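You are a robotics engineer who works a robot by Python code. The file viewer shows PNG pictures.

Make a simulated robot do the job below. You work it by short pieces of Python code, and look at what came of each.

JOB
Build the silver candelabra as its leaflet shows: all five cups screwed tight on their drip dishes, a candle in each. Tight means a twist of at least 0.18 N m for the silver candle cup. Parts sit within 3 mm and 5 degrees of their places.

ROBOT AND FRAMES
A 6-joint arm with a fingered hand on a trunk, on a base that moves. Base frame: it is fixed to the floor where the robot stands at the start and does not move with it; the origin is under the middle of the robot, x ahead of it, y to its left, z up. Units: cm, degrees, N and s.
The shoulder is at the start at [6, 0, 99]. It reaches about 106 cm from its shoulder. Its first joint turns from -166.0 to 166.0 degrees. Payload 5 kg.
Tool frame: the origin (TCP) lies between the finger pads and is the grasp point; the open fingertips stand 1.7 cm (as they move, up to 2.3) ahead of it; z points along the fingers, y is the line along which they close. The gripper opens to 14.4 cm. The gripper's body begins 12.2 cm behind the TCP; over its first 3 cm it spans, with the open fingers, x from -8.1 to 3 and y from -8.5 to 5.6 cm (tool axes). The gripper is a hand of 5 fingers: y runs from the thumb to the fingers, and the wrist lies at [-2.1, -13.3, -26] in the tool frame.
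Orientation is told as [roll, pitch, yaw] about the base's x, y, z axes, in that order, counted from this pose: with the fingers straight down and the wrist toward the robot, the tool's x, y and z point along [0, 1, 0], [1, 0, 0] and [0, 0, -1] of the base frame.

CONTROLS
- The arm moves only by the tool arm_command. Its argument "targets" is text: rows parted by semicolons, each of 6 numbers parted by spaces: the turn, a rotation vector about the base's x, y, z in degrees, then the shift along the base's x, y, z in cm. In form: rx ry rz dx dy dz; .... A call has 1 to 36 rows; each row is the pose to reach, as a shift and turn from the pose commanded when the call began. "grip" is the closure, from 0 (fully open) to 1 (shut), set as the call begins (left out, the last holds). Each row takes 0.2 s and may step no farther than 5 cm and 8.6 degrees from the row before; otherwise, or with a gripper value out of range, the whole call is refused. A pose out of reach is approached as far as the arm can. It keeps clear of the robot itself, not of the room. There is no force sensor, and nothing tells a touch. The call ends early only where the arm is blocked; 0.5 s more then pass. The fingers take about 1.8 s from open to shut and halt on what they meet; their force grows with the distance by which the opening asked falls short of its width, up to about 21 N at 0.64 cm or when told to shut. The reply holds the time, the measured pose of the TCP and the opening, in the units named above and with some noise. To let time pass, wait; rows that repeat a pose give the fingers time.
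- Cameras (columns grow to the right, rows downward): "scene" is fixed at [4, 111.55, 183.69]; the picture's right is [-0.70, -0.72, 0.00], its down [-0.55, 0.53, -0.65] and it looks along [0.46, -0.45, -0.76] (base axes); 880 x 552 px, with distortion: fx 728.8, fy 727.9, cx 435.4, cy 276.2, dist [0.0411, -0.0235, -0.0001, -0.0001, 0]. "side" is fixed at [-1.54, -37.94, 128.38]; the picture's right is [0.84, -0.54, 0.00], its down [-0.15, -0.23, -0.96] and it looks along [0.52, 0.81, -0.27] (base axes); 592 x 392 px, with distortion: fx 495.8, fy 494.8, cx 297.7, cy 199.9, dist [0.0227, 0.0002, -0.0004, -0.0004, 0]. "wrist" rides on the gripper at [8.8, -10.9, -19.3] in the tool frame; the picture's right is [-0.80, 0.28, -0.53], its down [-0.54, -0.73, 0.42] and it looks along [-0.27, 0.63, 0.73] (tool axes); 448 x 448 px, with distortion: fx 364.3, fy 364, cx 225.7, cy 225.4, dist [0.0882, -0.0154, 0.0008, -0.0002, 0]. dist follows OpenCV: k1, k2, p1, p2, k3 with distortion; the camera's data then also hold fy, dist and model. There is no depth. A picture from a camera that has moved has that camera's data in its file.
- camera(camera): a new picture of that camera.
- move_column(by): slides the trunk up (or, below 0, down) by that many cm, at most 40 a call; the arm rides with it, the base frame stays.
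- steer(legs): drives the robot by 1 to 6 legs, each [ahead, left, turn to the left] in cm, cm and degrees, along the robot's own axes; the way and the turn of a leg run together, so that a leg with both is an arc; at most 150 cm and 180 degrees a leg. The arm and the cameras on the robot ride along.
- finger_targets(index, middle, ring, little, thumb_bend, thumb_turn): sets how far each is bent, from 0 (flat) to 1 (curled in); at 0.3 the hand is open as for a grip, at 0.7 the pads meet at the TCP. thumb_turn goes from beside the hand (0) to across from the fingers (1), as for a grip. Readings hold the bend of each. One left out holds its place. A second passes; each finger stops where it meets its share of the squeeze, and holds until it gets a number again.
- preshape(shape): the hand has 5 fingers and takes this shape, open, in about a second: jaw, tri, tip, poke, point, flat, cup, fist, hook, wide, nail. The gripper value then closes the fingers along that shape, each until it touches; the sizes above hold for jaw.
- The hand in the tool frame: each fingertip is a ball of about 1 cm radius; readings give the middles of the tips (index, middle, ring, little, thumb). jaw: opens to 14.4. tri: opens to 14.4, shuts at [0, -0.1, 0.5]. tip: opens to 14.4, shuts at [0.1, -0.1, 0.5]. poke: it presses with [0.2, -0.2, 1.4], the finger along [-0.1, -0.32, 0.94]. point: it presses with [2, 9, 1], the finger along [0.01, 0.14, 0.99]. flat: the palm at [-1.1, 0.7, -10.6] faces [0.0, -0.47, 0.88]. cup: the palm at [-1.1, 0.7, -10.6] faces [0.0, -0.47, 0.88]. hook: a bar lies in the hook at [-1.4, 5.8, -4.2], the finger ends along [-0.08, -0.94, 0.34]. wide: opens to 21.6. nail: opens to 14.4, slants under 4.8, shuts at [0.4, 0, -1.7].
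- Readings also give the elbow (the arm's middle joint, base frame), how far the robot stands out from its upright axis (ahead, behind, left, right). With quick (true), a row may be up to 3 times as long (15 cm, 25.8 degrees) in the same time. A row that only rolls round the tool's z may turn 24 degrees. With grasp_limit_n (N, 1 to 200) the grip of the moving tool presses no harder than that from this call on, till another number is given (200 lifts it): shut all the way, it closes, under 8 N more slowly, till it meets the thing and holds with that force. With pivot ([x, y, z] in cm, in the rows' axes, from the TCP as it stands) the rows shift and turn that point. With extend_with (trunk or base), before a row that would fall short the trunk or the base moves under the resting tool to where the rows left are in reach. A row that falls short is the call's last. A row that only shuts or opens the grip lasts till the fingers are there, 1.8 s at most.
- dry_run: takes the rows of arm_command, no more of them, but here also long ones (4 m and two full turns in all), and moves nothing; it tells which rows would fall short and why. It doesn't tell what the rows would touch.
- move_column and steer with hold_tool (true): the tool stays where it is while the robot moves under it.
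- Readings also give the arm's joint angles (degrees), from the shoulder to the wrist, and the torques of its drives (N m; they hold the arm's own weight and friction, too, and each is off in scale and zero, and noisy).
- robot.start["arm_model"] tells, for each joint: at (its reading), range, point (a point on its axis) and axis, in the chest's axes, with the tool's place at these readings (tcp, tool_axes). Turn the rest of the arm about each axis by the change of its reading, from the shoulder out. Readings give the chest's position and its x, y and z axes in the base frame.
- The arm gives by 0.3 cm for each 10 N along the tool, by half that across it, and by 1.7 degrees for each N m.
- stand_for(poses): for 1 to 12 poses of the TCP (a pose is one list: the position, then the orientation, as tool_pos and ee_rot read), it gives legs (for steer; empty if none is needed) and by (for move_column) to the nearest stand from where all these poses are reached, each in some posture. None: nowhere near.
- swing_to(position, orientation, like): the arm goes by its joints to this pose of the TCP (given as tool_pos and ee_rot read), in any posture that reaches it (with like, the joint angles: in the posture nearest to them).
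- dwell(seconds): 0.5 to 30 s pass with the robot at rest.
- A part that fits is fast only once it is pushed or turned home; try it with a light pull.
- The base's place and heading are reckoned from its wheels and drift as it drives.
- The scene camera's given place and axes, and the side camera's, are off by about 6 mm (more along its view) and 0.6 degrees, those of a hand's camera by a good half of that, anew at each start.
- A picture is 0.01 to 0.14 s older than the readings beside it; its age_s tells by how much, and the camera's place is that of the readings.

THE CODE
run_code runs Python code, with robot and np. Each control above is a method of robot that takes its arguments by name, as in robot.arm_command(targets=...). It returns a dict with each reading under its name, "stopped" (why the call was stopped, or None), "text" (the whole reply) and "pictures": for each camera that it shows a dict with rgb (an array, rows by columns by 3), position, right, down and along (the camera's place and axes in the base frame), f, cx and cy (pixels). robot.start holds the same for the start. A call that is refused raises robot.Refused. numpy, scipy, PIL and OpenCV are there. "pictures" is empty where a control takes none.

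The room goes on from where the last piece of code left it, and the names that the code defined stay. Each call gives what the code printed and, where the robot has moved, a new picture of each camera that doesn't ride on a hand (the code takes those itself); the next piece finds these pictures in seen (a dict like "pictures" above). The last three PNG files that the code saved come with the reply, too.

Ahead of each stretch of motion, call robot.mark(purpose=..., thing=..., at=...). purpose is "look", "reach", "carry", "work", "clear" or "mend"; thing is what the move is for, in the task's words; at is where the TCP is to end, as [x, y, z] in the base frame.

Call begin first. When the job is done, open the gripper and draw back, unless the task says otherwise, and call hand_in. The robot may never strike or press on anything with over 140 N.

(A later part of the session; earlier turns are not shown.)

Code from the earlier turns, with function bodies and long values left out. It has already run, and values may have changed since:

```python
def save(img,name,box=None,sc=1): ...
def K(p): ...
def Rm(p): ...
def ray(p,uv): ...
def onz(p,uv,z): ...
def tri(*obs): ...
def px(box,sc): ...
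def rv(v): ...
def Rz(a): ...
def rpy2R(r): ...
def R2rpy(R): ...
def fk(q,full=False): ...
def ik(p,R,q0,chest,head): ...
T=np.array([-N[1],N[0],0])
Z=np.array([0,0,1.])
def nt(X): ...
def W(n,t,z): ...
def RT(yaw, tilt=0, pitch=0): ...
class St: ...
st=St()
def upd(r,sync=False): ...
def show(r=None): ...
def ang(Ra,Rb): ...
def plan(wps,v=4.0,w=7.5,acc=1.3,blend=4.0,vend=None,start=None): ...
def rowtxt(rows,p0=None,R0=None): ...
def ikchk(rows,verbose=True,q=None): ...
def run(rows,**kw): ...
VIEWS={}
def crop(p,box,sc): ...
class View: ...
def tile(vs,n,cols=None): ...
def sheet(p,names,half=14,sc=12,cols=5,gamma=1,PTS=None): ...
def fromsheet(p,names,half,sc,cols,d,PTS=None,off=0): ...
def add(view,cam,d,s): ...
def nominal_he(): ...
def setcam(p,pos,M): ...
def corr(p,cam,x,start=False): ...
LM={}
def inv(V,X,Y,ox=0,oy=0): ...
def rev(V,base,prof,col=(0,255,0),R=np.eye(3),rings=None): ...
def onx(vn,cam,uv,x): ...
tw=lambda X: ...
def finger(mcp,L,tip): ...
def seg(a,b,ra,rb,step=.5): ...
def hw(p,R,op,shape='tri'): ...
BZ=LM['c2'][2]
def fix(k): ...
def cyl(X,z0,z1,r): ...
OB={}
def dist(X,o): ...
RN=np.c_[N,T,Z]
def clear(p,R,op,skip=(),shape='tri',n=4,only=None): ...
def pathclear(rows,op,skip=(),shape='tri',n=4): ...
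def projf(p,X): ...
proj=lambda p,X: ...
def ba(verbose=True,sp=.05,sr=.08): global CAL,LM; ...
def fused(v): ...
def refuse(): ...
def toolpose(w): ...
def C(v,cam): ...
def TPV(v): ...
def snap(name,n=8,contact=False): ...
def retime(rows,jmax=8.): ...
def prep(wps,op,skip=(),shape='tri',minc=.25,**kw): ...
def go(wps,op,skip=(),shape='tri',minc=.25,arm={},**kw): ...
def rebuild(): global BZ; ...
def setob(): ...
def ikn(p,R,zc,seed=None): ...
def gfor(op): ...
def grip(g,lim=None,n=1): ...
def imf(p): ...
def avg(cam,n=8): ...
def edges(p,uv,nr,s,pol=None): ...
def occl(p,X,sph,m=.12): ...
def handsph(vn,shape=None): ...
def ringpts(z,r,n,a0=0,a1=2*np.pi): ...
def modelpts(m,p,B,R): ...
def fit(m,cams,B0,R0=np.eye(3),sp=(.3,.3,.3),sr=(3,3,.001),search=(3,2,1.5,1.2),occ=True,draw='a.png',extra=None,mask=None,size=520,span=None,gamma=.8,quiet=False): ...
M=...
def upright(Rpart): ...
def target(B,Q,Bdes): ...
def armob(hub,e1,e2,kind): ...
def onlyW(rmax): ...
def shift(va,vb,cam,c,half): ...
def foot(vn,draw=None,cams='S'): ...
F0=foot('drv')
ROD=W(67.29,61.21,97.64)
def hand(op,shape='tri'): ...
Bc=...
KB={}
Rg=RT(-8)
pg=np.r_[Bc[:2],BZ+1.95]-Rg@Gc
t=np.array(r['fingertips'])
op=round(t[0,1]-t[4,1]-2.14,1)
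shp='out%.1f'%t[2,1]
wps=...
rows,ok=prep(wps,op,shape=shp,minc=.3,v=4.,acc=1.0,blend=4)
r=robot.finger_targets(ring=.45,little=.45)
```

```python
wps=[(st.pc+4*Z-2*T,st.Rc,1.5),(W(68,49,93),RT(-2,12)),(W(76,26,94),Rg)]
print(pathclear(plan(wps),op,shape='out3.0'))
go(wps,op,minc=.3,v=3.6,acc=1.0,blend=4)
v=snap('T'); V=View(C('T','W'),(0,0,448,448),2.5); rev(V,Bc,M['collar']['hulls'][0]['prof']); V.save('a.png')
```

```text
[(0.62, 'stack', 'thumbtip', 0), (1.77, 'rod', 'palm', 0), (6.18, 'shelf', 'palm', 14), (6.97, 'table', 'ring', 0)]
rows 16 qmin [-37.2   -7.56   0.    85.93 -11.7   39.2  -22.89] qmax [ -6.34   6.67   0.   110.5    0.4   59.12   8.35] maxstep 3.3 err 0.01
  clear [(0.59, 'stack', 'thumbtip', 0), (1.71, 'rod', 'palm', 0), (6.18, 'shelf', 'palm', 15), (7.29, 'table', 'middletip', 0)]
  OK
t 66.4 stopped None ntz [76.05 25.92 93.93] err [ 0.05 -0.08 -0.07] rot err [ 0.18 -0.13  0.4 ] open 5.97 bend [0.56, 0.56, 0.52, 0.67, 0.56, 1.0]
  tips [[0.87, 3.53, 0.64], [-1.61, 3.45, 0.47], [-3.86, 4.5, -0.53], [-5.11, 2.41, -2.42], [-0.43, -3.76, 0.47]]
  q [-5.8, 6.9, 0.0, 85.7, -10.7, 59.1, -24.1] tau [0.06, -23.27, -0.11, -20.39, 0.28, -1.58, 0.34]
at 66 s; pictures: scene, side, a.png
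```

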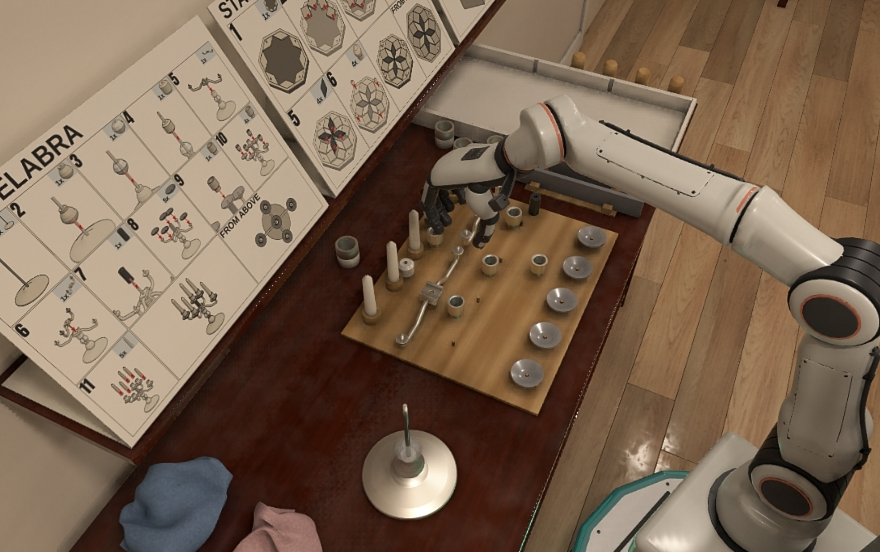

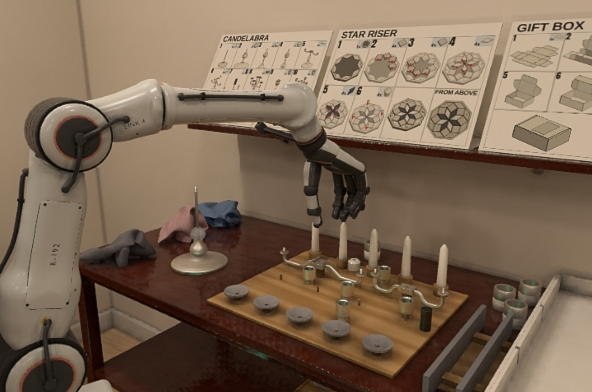

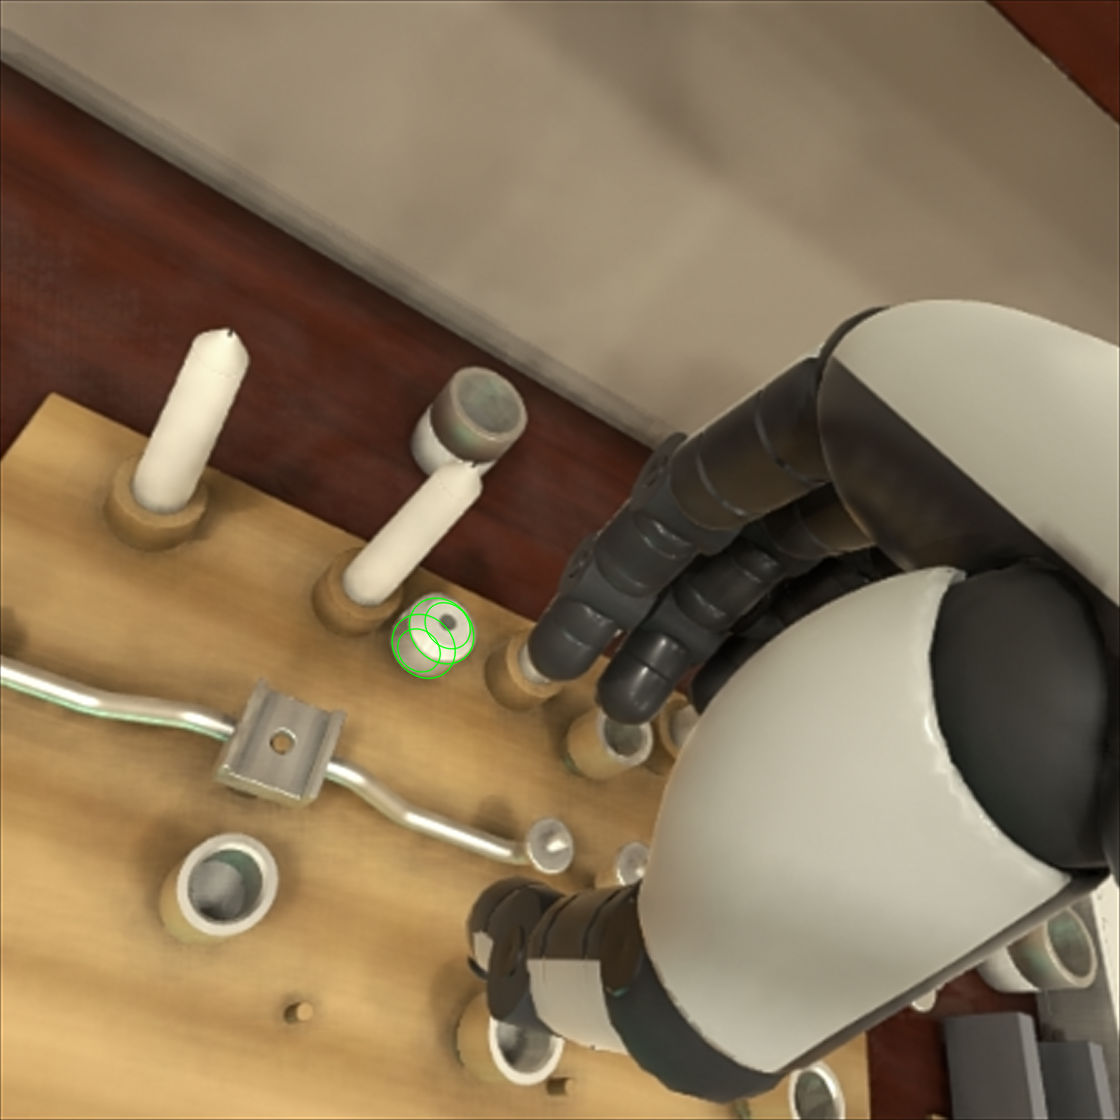

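```python
Gc=np.array([-.37,-.2,.55]); pg=np.r_[Bc[:2],BZ+1.95]-Rg@Gc; tt=nt(pg); print(tt)
wps=[(W(83.5,tt[1],93),Rg,2),(W(tt[0],tt[1],90),Rg,1.2),(W(tt[0],tt[1],88.3),Rg,.8)]
print(pathclear(plan(wps,v=2,acc=.6,blend=3),op,shape='out2.8'))
go(wps,op,shape='out4.5',minc=.3,v=2,acc=.6,blend=3)
v=snap('U'); V=View(C('U','W'),(50,100,400,450),3); rev(V,Bc,M['collar']['hulls'][0]['prof']); V.save('a.png')
```

```text
[87.19 25.53 79.48]
[(0.31, 'k3', 'ring', 11), (1.77, 'shelf', 'palm', 5), (2.43, 'k2', 'indextip', 7), (6.26, 'L', 'thumbtip', 11)]
rows 12 qmin [ -8.43   6.9    0.    66.41 -13.61  57.08 -24.1 ] qmax [ -5.8   25.9    0.    85.7  -10.7   61.13 -19.66] maxstep 4.0 err 0.01
  clear [(1.77, 'shelf', 'palm', 5), (1.79, 'k3', 'ring', 6), (2.43, 'k2', 'indextip', 7), (6.26, 'L', 'thumbtip', 11)]
  OK
t 69.8 stopped None ntz [87.31 25.47 88.38] err [ 0.12 -0.06  0.08] rot err [ 0.18 -0.13  0.4 ] open 5.97 bend [0.56, 0.56, 0.45, 0.45, 0.54, 1.0]
  tips [[0.87, 3.53, 0.64], [-1.61, 3.45, 0.47], [-3.93, 5.62, -0.04], [-5.73, 5.9, -1.82], [-0.43, -3.76, 0.47]]
  q [-7.9, 26.2, 0.0, 67.9, -11.7, 57.1, -20.8] tau [0.18, -30.47, -0.04, -20.68, 0.18, -1.45, 0.33]
at 70 s; pictures: scene, side, a.png
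```

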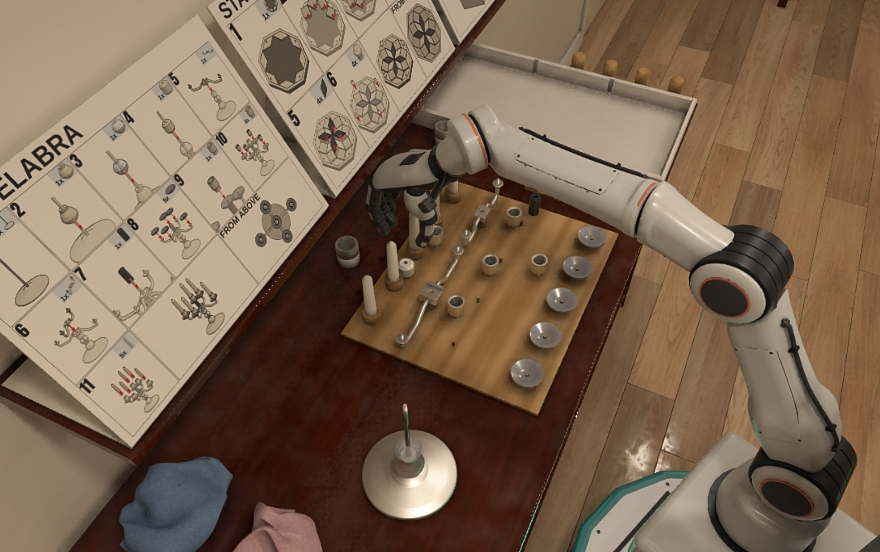

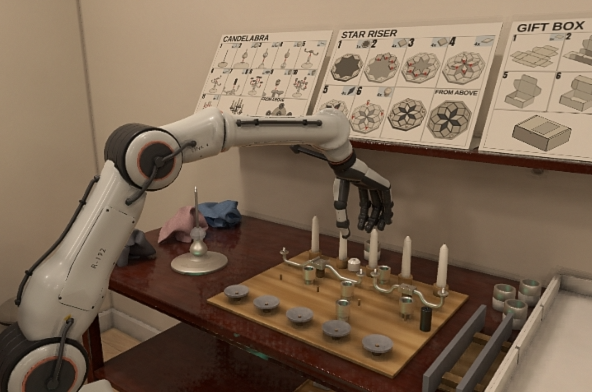

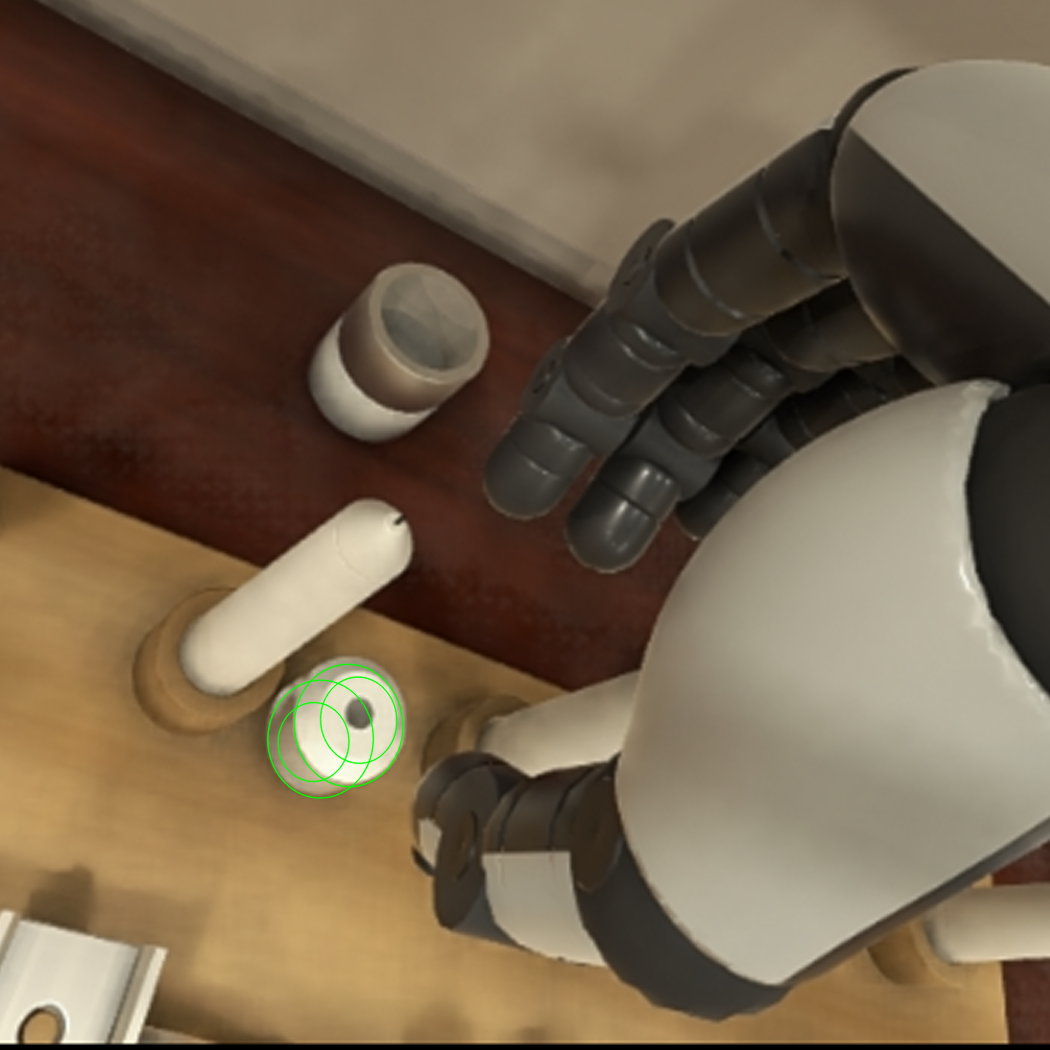

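```python
go([(pg,Rg)],op,skip=['collar'],shape='out5.6',minc=.3,v=1.6,acc=.6)
r=robot.finger_targets(index=.72,middle=.72,thumb_bend=.72); upd(r); show()
v=snap('V',contact=True)
_handsph=handsph
def handsph(vn,shape=None):
    sh=VIEWS[vn]['r']['shape']; t=VIEWS[vn]['r']['fingertips']
    if sh in('fingers','jaw'): sh='out%.1f'%max(t[2][1],1.5) if t[2][2]>-2 else 'tri'
    return _handsph(vn,sh)
M['collar']=dict(circles=[(3.0,.39,'all',1),(2.42,1.58,'near')],hulls=[dict(prof=[(0,1.08),(.5,1.58),(2.42,1.58),(3.0,1.08)])])
Bn,Rn=fit(M['collar'],[('V','W')],Bc,sp=(.3,.3,.03),draw='a.png',span=1.2,size=800)
```

```text
rows 8 qmin [ -8.31  26.15   0.    67.9  -12.25  43.19 -20.8 ] qmax [ -7.9   27.48   0.    78.43  -7.85  57.1  -16.72] maxstep 2.3 err 0.01
  clear [(0.93, 'k3', 'palm', 7), (1.08, 'board', 'middletip', 7), (1.12, 'L', 'thumb', 7), (1.66, 'k2', 'indextip', 7)]
  OK
t 71.9 stopped None ntz [87.21 25.42 79.45] err [ 0.03 -0.11 -0.03] rot err [ 0.18 -0.13  0.4 ] open 5.97 bend [0.56, 0.56, 0.45, 0.45, 0.54, 1.0]
  tips [[0.87, 3.53, 0.64], [-1.61, 3.45, 0.47], [-3.93, 5.62, -0.04], [-5.73, 5.9, -1.82], [-0.43, -3.76, 0.47]]
  q [-8.0, 27.3, 0.0, 78.4, -6.8, 43.3, -17.9] tau [0.79, -30.98, -0.05, -20.67, 0.27, -1.48, 0.25]
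t 73.1 stopped None ntz [87.08 25.44 79.68] err [-0.1  -0.09  0.2 ] rot err [ 0.07 -0.21  0.4 ] open 3.04 bend [0.58, 0.6, 0.45, 0.45, 0.69, 1.0]
  tips [[1.1, 2.8, 0.74], [-1.49, 2.6, 0.72], [-3.93, 5.62, -0.04], [-5.73, 5.9, -1.82], [-0.01, -1.63, 0.49]]
  q [-8.0, 27.3, 0.0, 78.3, -6.9, 43.3, -17.9] tau [0.64, -29.0, -0.1, -19.49, 0.27, -1.49, 0.27]
fit ntz [87.53 25.4  77.09] axis(n,t deg) [-14.05  -7.08] yaw 0.0 sd [0.09 0.04 0.03 1.15 2.13 0.  ] bias [-0.14] npts [77]
at 73 s; pictures: scene, side, a.png
```

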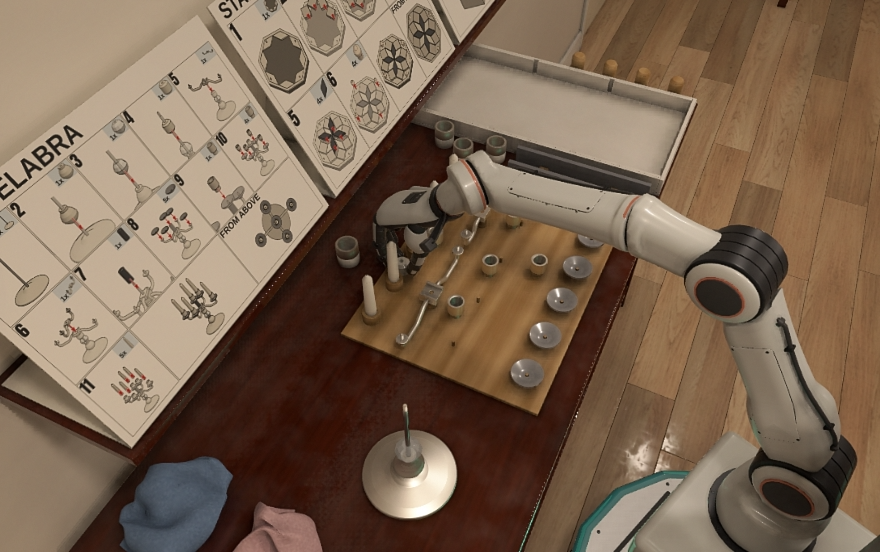

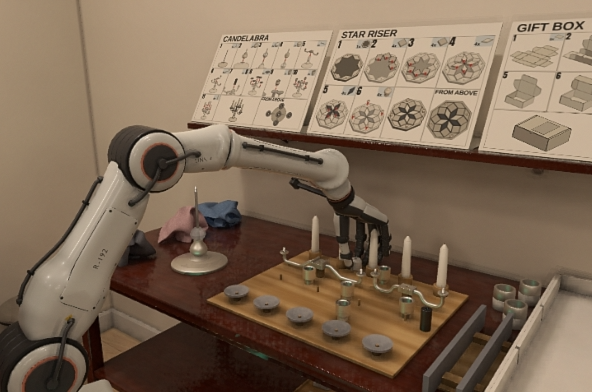

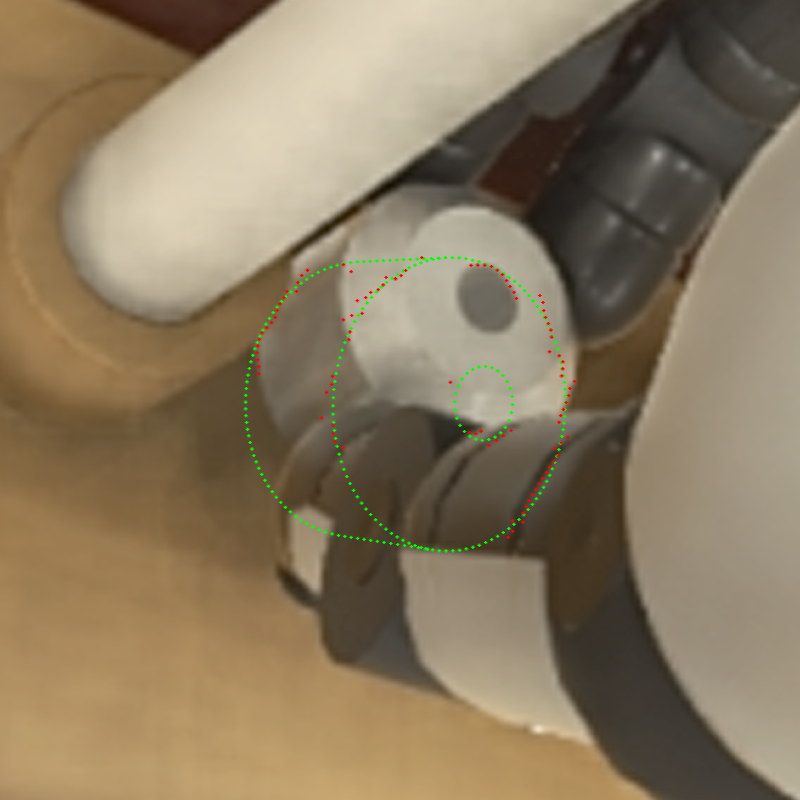

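```python
tp,R=TPV('V'); B0=np.r_[(tp+R@[-.2,.7,0])[:2],BZ+.07]
Bn,Rn=fit(M['collar'],[('V','W')],B0,sp=(.3,.3,.05),draw='a.png',span=1.2,size=800,search=(5,3,2,1.2),extra=seg(KB['2'],KB['2']+11*Z,1.05,.87,.3))
hb=(Bn-tp)@R; print(hb)
for dz in(0,2,5,8,10): print(dz,[round(float(dist((Bn+(dz+h_)*Z)[None],OB['k2'][1])[0]-1.58),2) for h_ in(.5,2.4)])
```

```text
fit ntz [87.79 25.25 77.04] axis(n,t deg) [ 3.43 -0.08] yaw 0.0 sd [0.04 0.03 0.05 0.69 0.78 0.  ] bias [0.03] npts [147]
[-0.16  0.7   2.57]
0 [1.08, 1.11]
2 [1.11, 1.14]
5 [1.16, 1.19]
8 [1.21, 1.24]
10 [1.24, 1.51]
at 73 s; pictures: a.png
```

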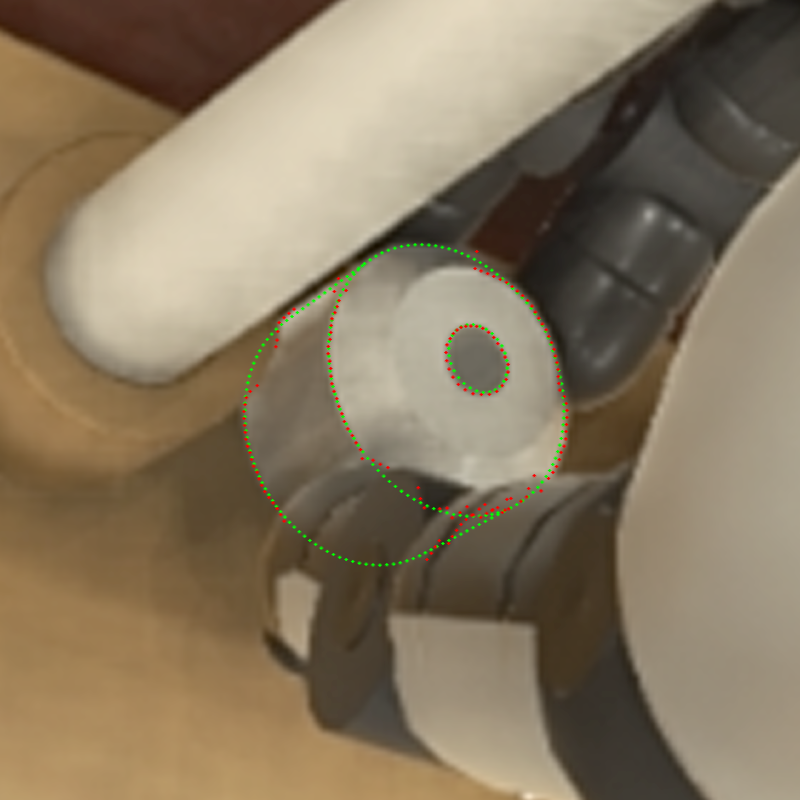

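```python
del OB['collar']
robot.mark(purpose='carry',thing='silver collar of the stem',at=list(ROD+[0,0,3.5]))
go([(pg+3*Z,Rg)],2.4,shape='out5.6',minc=.3,v=1.2,acc=.5)
v=snap('W1'); tp,R=TPV('W1')
Bn,Rn=fit(M['collar'],[('W1','W')],tp+R@hb,Rn,sp=(.3,.3,.1),draw='a.png',span=1.2,size=800,search=(4,3,2,1.2),extra=seg(KB['2'],KB['2']+11*Z,1.05,.87,.3)); print((Bn-tp)@R)
```

```text
rows 5 qmin [ -8.3   26.7    0.    75.36  -9.4   43.3  -17.9 ] qmax [ -8.    27.38   0.    78.3   -6.9   47.71 -16.82] maxstep 1.4 err 0.01
  clear [(0.59, 'k2', 'indextip', 0), (1.23, 'k3', 'palm', 0), (1.44, 'board', 'middletip', 0), (1.81, 'L', 'thumb', 0)]
  OK
t 74.5 stopped None ntz [87.13 25.51 82.6 ] err [-0.06 -0.02  0.12] rot err [ 0.09 -0.11  0.4 ] open 3.03 bend [0.57, 0.59, 0.45, 0.45, 0.7, 1.0]
  tips [[1.07, 2.89, 0.94], [-1.68, 2.68, 0.84], [-3.93, 5.62, -0.04], [-5.73, 5.9, -1.82], [-0.12, -1.47, 0.55]]
  q [-8.0, 26.4, 0.0, 75.5, -8.6, 47.8, -18.6] tau [0.5, -30.13, -0.11, -21.02, 0.24, -1.58, 0.32]
fit ntz [87.9  25.24 79.97] axis(n,t deg) [ 3.42 -0.26] yaw -0.0 sd [0.07 0.04 0.09 0.61 0.82 0.  ] bias [0.01] npts [140]
[-0.17  0.77  2.61]
at 74 s; pictures: scene, side, a.png
```

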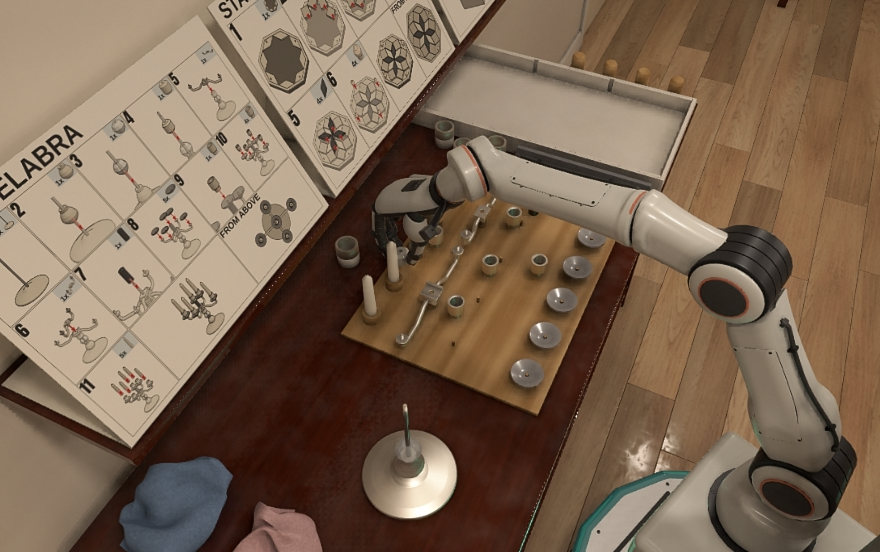

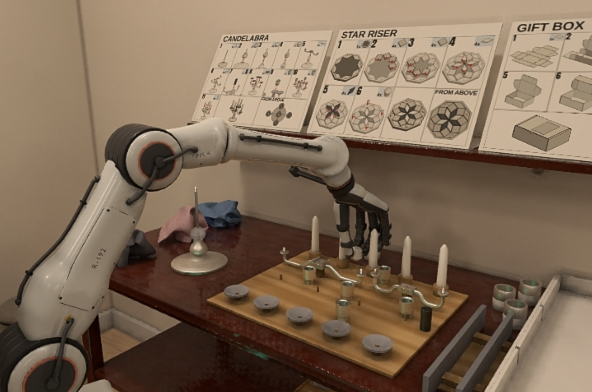

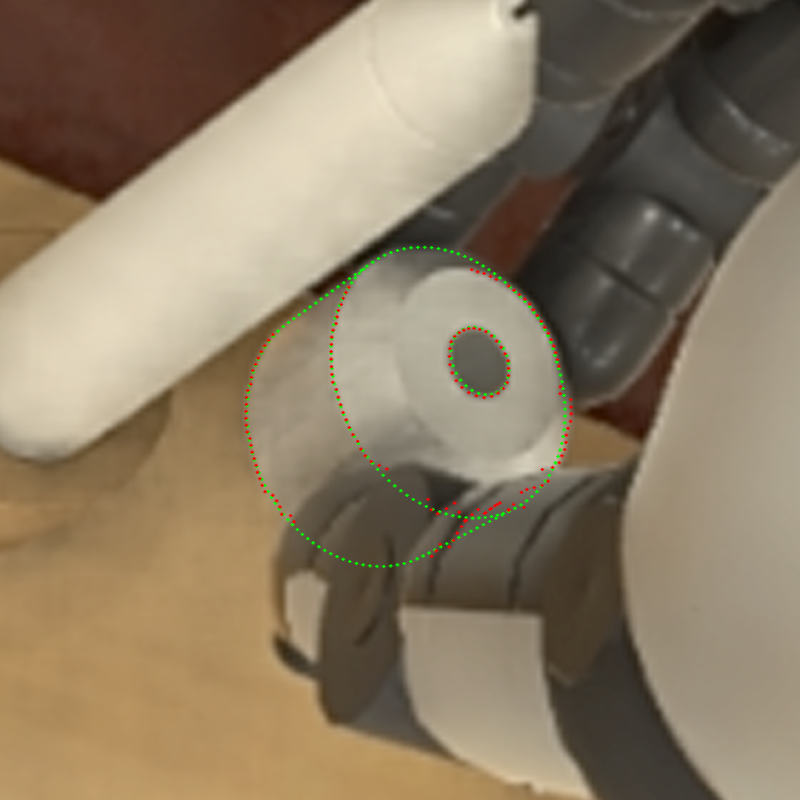

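```python
hb=(Bn-tp)@R; ax=Rn[:,2]@R
def level(R,ax): 
    a_=R@ax; return upright(np.c_[a_,a_,a_])@R
Rp=level(RT(0),ax); ph=ROD+1.0*Z-Rp@hb+.1*T
print(clear(ph-12.2*Z,Rp,2.4,shape='out5.6'))
wps=[(W(tt[0],tt[1]-.2,90),Rg,1.8),(W(83.5,tt[1]-.2,93),Rg,2),(W(76,28,96),Rg),(W(68,53,103.5),Rp),(ph+1.2*Z,Rp,2.),(ph,Rp,1.)]
go(wps,2.4,shape='out5.6',minc=.3,v=3.8,acc=.8,blend=4)
v=snap('X'); tp,R=TPV('X')
Bv,Rv=fit(M['collar'],[('X','W'),('X','S'),('X','D')],tp+R@hb,draw='a.png',span=1.); print((Bv-tp)@R)
fit(M['collar'],[('X','S'),('X','D')],Bv,Rv,sr=(.1,.1,.001),draw=None)
fit(M['collar'],[('X','W')],Bv,Rv,sp=(.3,.3,.03),draw=None); print(nt(foot('X')-F0))
```

```text
[(0.43, 'rod', 'middletip'), (1.34, 'stack', 'middletip'), (11.07, 'table', 'thumbtip'), (17.16, 'L', 'little')]
rows 25 qmin [-50.56  -5.06   0.    67.09 -42.13  47.8  -21.9 ] qmax [-7.55 26.57  0.   88.97 -8.6  72.84 16.22] maxstep 5.0 err 0.01
  clear [(1.34, 'k2', 'indextip', 0), (1.66, 'shelf', 'palm', 7), (2.03, 'k3', 'middletip', 4), (2.54, 'rod', 'middletip', 24)]
  OK
t 79.8 stopped None ntz [ 66.3   61.51 101.4 ] err [-0.06  0.04  0.21] rot err [ 0.14  0.21 -0.08] open 3.05 bend [0.57, 0.59, 0.45, 0.45, 0.7, 1.0]
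  tips [[1.07, 2.89, 0.94], [-1.68, 2.68, 0.84], [-3.93, 5.62, -0.04], [-5.73, 5.9, -1.82], [-0.12, -1.47, 0.55]]
  q [-50.1, -2.6, 0.0, 87.1, -41.4, 71.6, 15.3] tau [1.12, -19.13, 0.05, -20.65, -1.15, -1.86, 0.25]
fit ntz [67.28 61.32 98.71] axis(n,t deg) [ 0.32 -0.4 ] yaw -0.0 sd [0.04 0.02 0.03 0.53 0.63 0.  ] bias [ 0.25 -0.3   0.07] npts [147, 70, 42]
[-0.19  0.81  2.65]
fit ntz [67.28 61.21 98.72] axis(n,t deg) [ 0.32 -0.4 ] yaw 0.0 sd [0.03 0.02 0.03 0.1  0.1  0.  ] bias [0.07 0.06] npts [70, 41]
fit ntz [67.27 61.33 98.71] axis(n,t deg) [ 0.37 -0.24] yaw 0.0 sd [0.04 0.02 0.03 0.55 0.71 0.  ] bias [0.16] npts [148]
fit ntz [67.12 61.35 77.  ] axis(n,t deg) [ 0. -0.] yaw 0.0 sd [0.03 0.03 0.   0.   0.   0.  ] bias [-0.06] npts [80]
[ 0.02 -0.01 -0.  ]
at 80 s; pictures: scene, side, a.png
```

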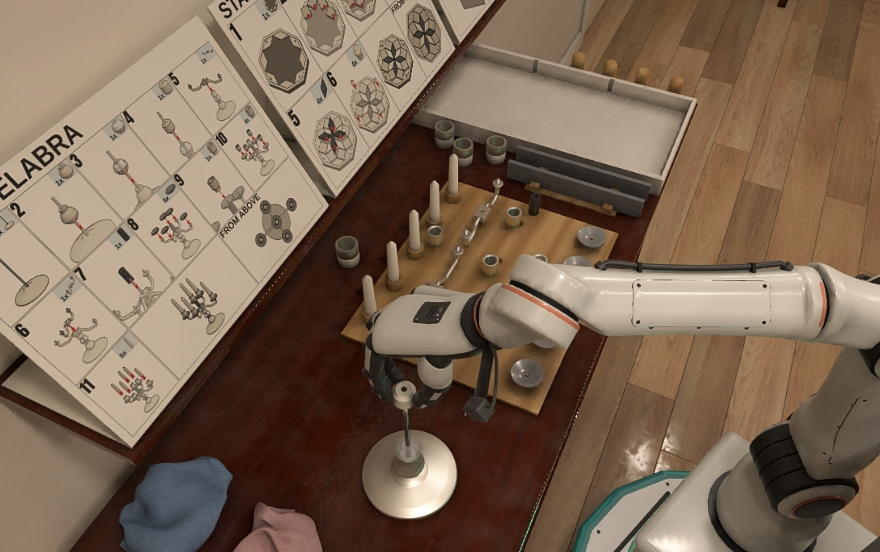

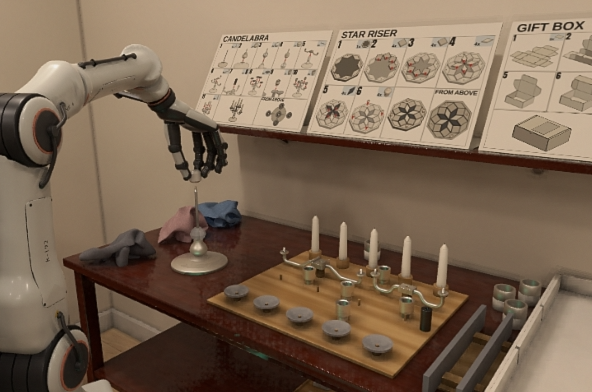

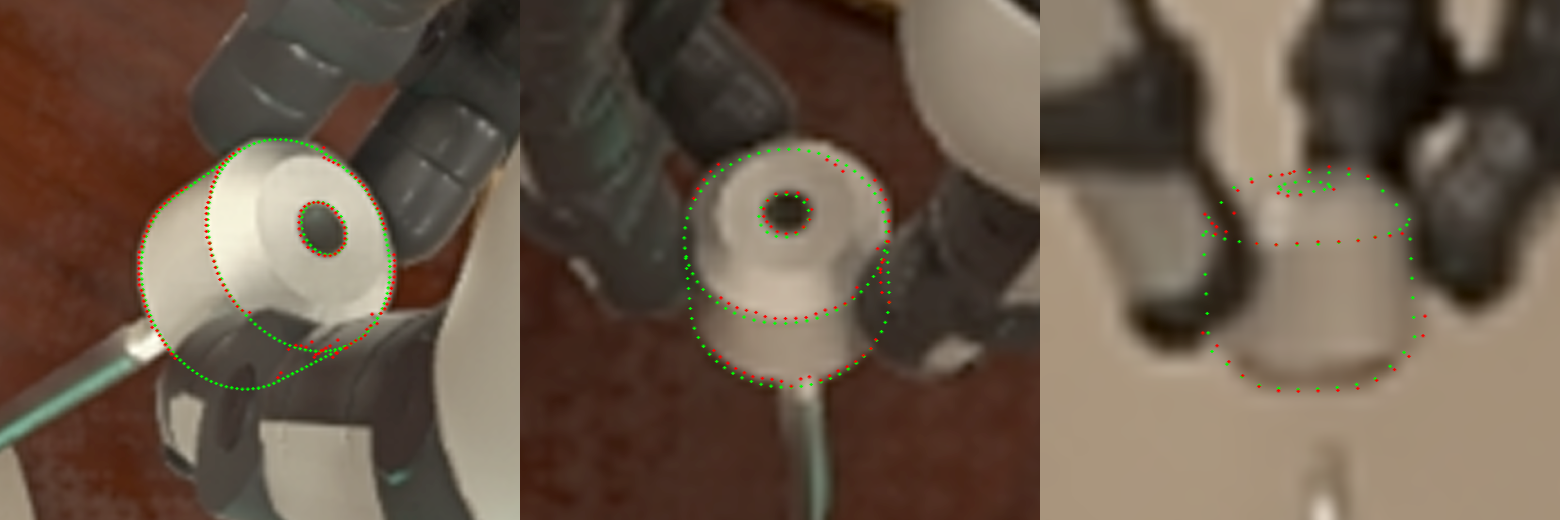

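```python
Bv=W(67.28,61.24,98.72)
p1,R1=target(Bv,np.eye(3),ROD+.45*Z); p2,_=target(Bv,np.eye(3),ROD-1.5*Z)
go([(p1,R1,1.0),(p2,R1,.35)],2.4,shape='out5.6',blend=.1,v=.5,w=1.5,acc=.5,minc=0)
v=snap('Y',contact=True)
B2,R2=fit(M['collar'],[('Y','W'),('Y','S'),('Y','D')],ROD-1.5*Z,draw='a.png',span=1.)
if abs(B2[2]-(ROD[2]-1.5))<.2:
    p3=st.pc+(86.42-B2[2])*Z
    go([(p3+1.0*Z,st.Rc,1.8),(p3,st.Rc,.4)],2.4,shape='out5.6',blend=.1,acc=.6,minc=0)
    v=snap('Z',contact=True)
    B3,R3=fit(M['collar'],[('Z','W'),('Z','S'),('Z','D')],np.r_[ROD[:2],86.42],sr=(.5,.5,.001),draw='b.png',span=1.3)
```

```text
rows 7 qmin [-50.44  -3.01   0.    87.1  -41.82  67.08  15.3 ] qmax [-50.1   -2.5    0.    91.66 -41.4   71.6   18.97] maxstep 1.2 err 0.0
  clear [(0.59, 'rod', 'middletip', 6), (10.71, 'stack', 'middletip', 6), (12.45, 'shelf', 'ring', 0), (20.69, 'table', 'thumbtip', 6)]
  OK
t 82.1 stopped None ntz [66.37 61.45 98.53] err [ 0.    0.01 -0.08] rot err [ 0.24  0.21 -0.08] open 3.05 bend [0.57, 0.59, 0.45, 0.45, 0.7, 1.0]
  tips [[1.07, 2.89, 0.94], [-1.68, 2.68, 0.84], [-3.93, 5.62, -0.04], [-5.73, 5.9, -1.82], [-0.12, -1.47, 0.55]]
  q [-49.9, -3.3, 0.0, 91.7, -40.6, 67.1, 18.4] tau [0.97, -18.8, -0.15, -20.72, -1.17, -1.88, 0.26]
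fit ntz [67.24 61.31 96.04] axis(n,t deg) [ 0.84 -0.3 ] yaw 0.0 sd [0.04 0.02 0.04 0.54 0.63 0.  ] bias [ 0.25 -0.49 -0.04] npts [153, 61, 38]
rows 10 qmin [-50.43  -3.48   0.    91.7  -41.56  52.49  18.4 ] qmax [-49.9   -3.05   0.   105.1  -40.6   67.1   30.8 ] maxstep 2.6 err 0.01
  clear [(0.46, 'rod', 'middletip', 0), (1.35, 'stack', 'middletip', 9), (11.07, 'table', 'thumbtip', 9), (13.0, 'shelf', 'ring', 0)]
  OK
t 84.4 stopped None ntz [66.36 61.37 88.97] err [-0.01 -0.07 -0.02] rot err [ 0.24  0.21 -0.08] open 3.02 bend [0.57, 0.59, 0.45, 0.45, 0.71, 1.0]
  tips [[1.07, 2.89, 0.94], [-1.68, 2.68, 0.84], [-3.93, 5.62, -0.04], [-5.73, 5.9, -1.82], [-0.12, -1.47, 0.55]]
  q [-50.0, -3.3, 0.0, 105.2, -40.6, 52.5, 30.0] tau [0.23, -19.07, -0.04, -20.6, -1.27, -1.68, 0.37]
fit ntz [67.33 61.22 86.4 ] axis(n,t deg) [0.23 0.1 ] yaw -0.0 sd [0.04 0.02 0.04 0.46 0.52 0.  ] bias [ 0.25 -0.34 -0.03] npts [119, 50, 40]
at 84 s; pictures: scene, side, a.png, b.png
```

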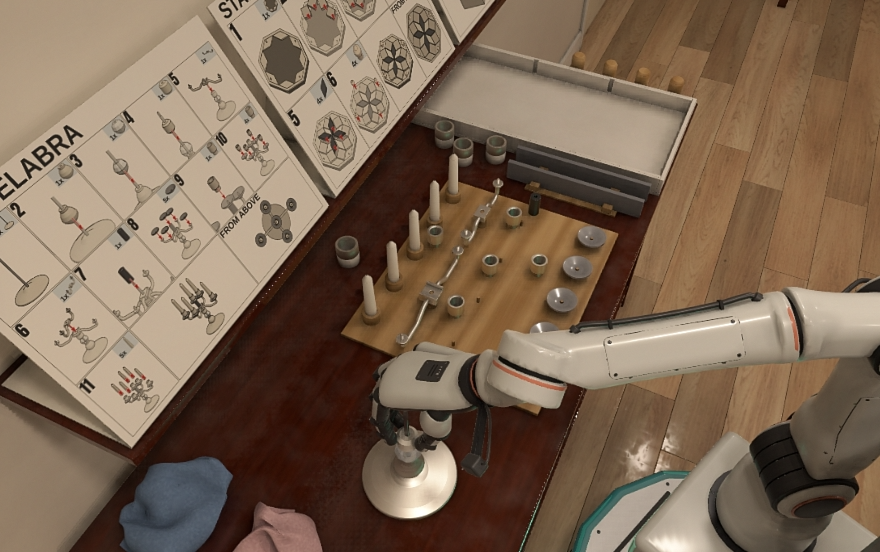

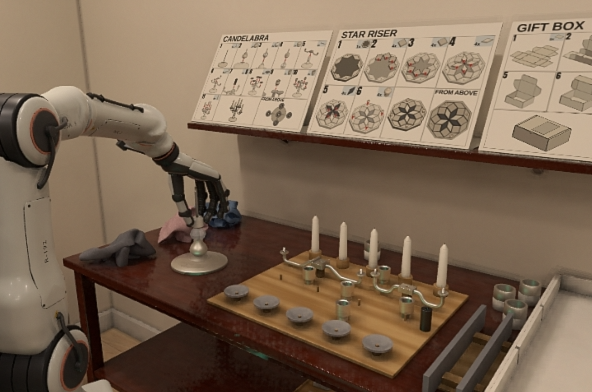

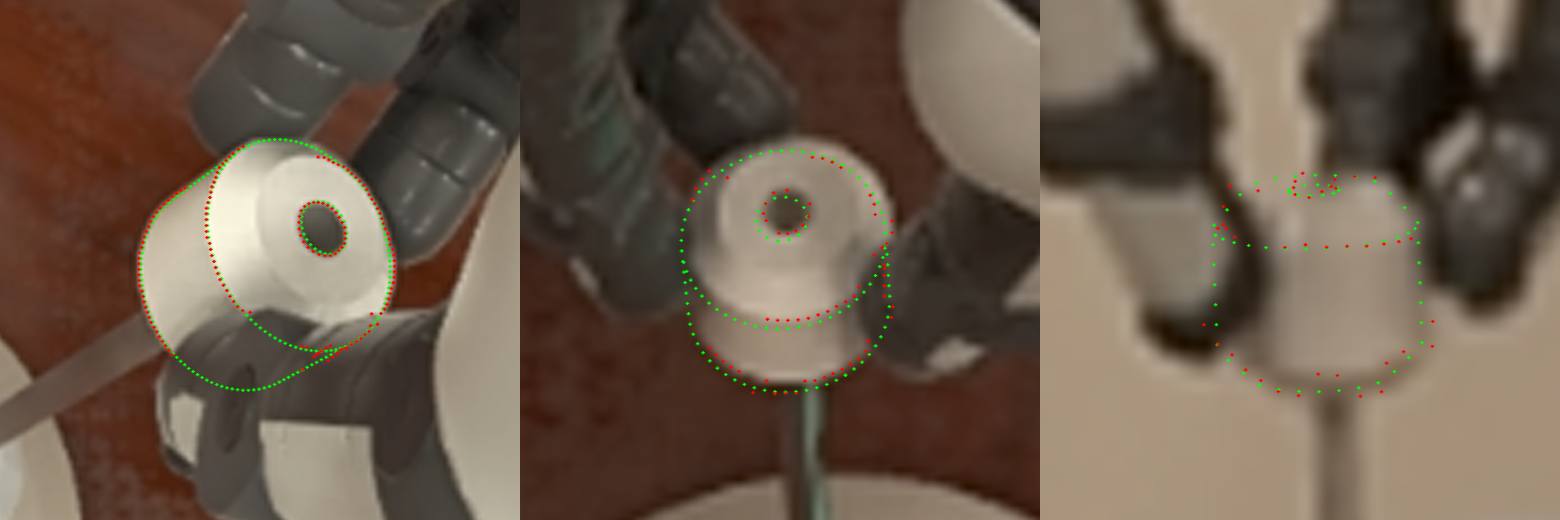

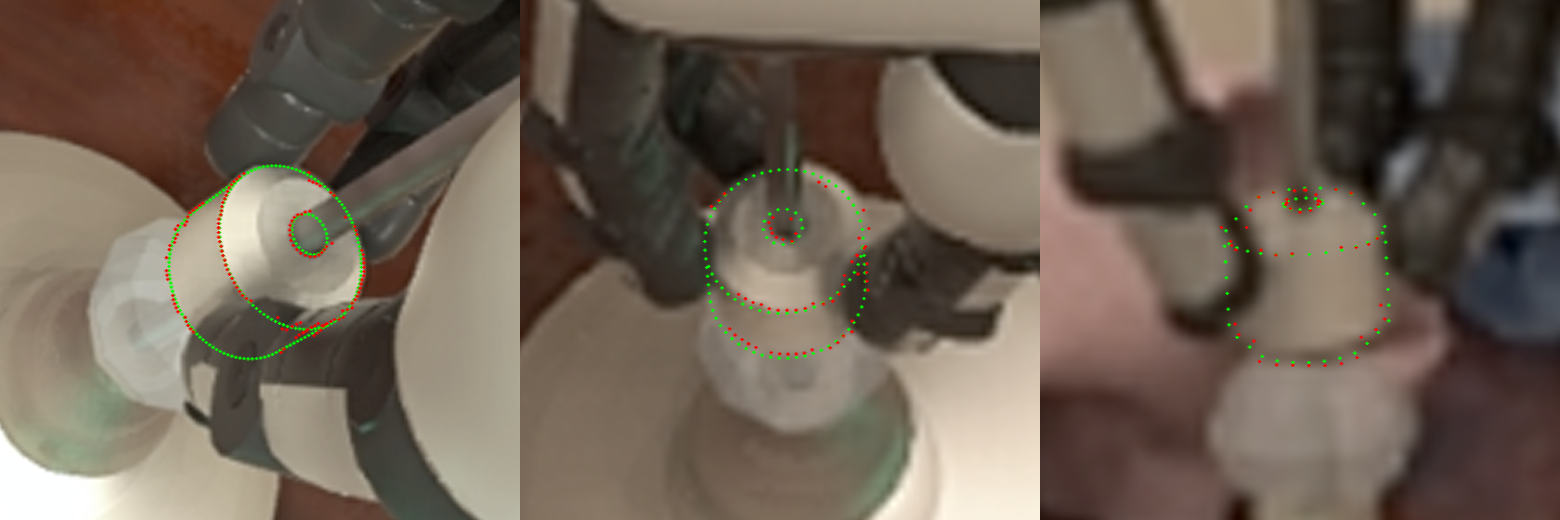

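```python
OB['stack']=[cyl(ROD,78.7,81.4,2.4),cyl(ROD,78.7,83.1,1.3),('sph',np.array([np.r_[ROD[:2],84.72,2.0]])),cyl(ROD,86.4,89.4,1.58)]
def boxlines(x0,x1,y0,y1,z0,z1):
    L=[]
    for z in(z0,z1): L+=[([x0,y0,z],[x1,y0,z]),([x1,y0,z],[x1,y1,z]),([x1,y1,z],[x0,y1,z]),([x0,y1,z],[x0,y0,z])]
    L+=[([x,y,z0],[x,y,z1]) for x in(x0,x1) for y in(y0,y1)]; return L
Hh=LM['Lhub']; vs=[]; vs2=[]
for vn,cam,h,sc in(('C','W',44,7),('T','W',36,8.5),('drv','S',19,16),('drv','D',17,18)):
    V=View(C(vn,cam),center=Hh-.4*Z,half=h,sc=sc,gamma=.8); vs2.append(View(C(vn,cam),center=Hh-.4*Z,half=h,sc=sc,gamma=.8))
    for A_,B_ in boxlines(-1.7,1.7,-1.6,1.6,-1.2,0): V.line(Hh+np.array([A_,B_])@RN.T)
    vs.append(V)
tile(vs[:2]+vs2[:2],'a.png',2); tile(vs[2:]+vs2[2:],'b.png',2)
```

```text
at 84 s; pictures: a.png, b.png
```

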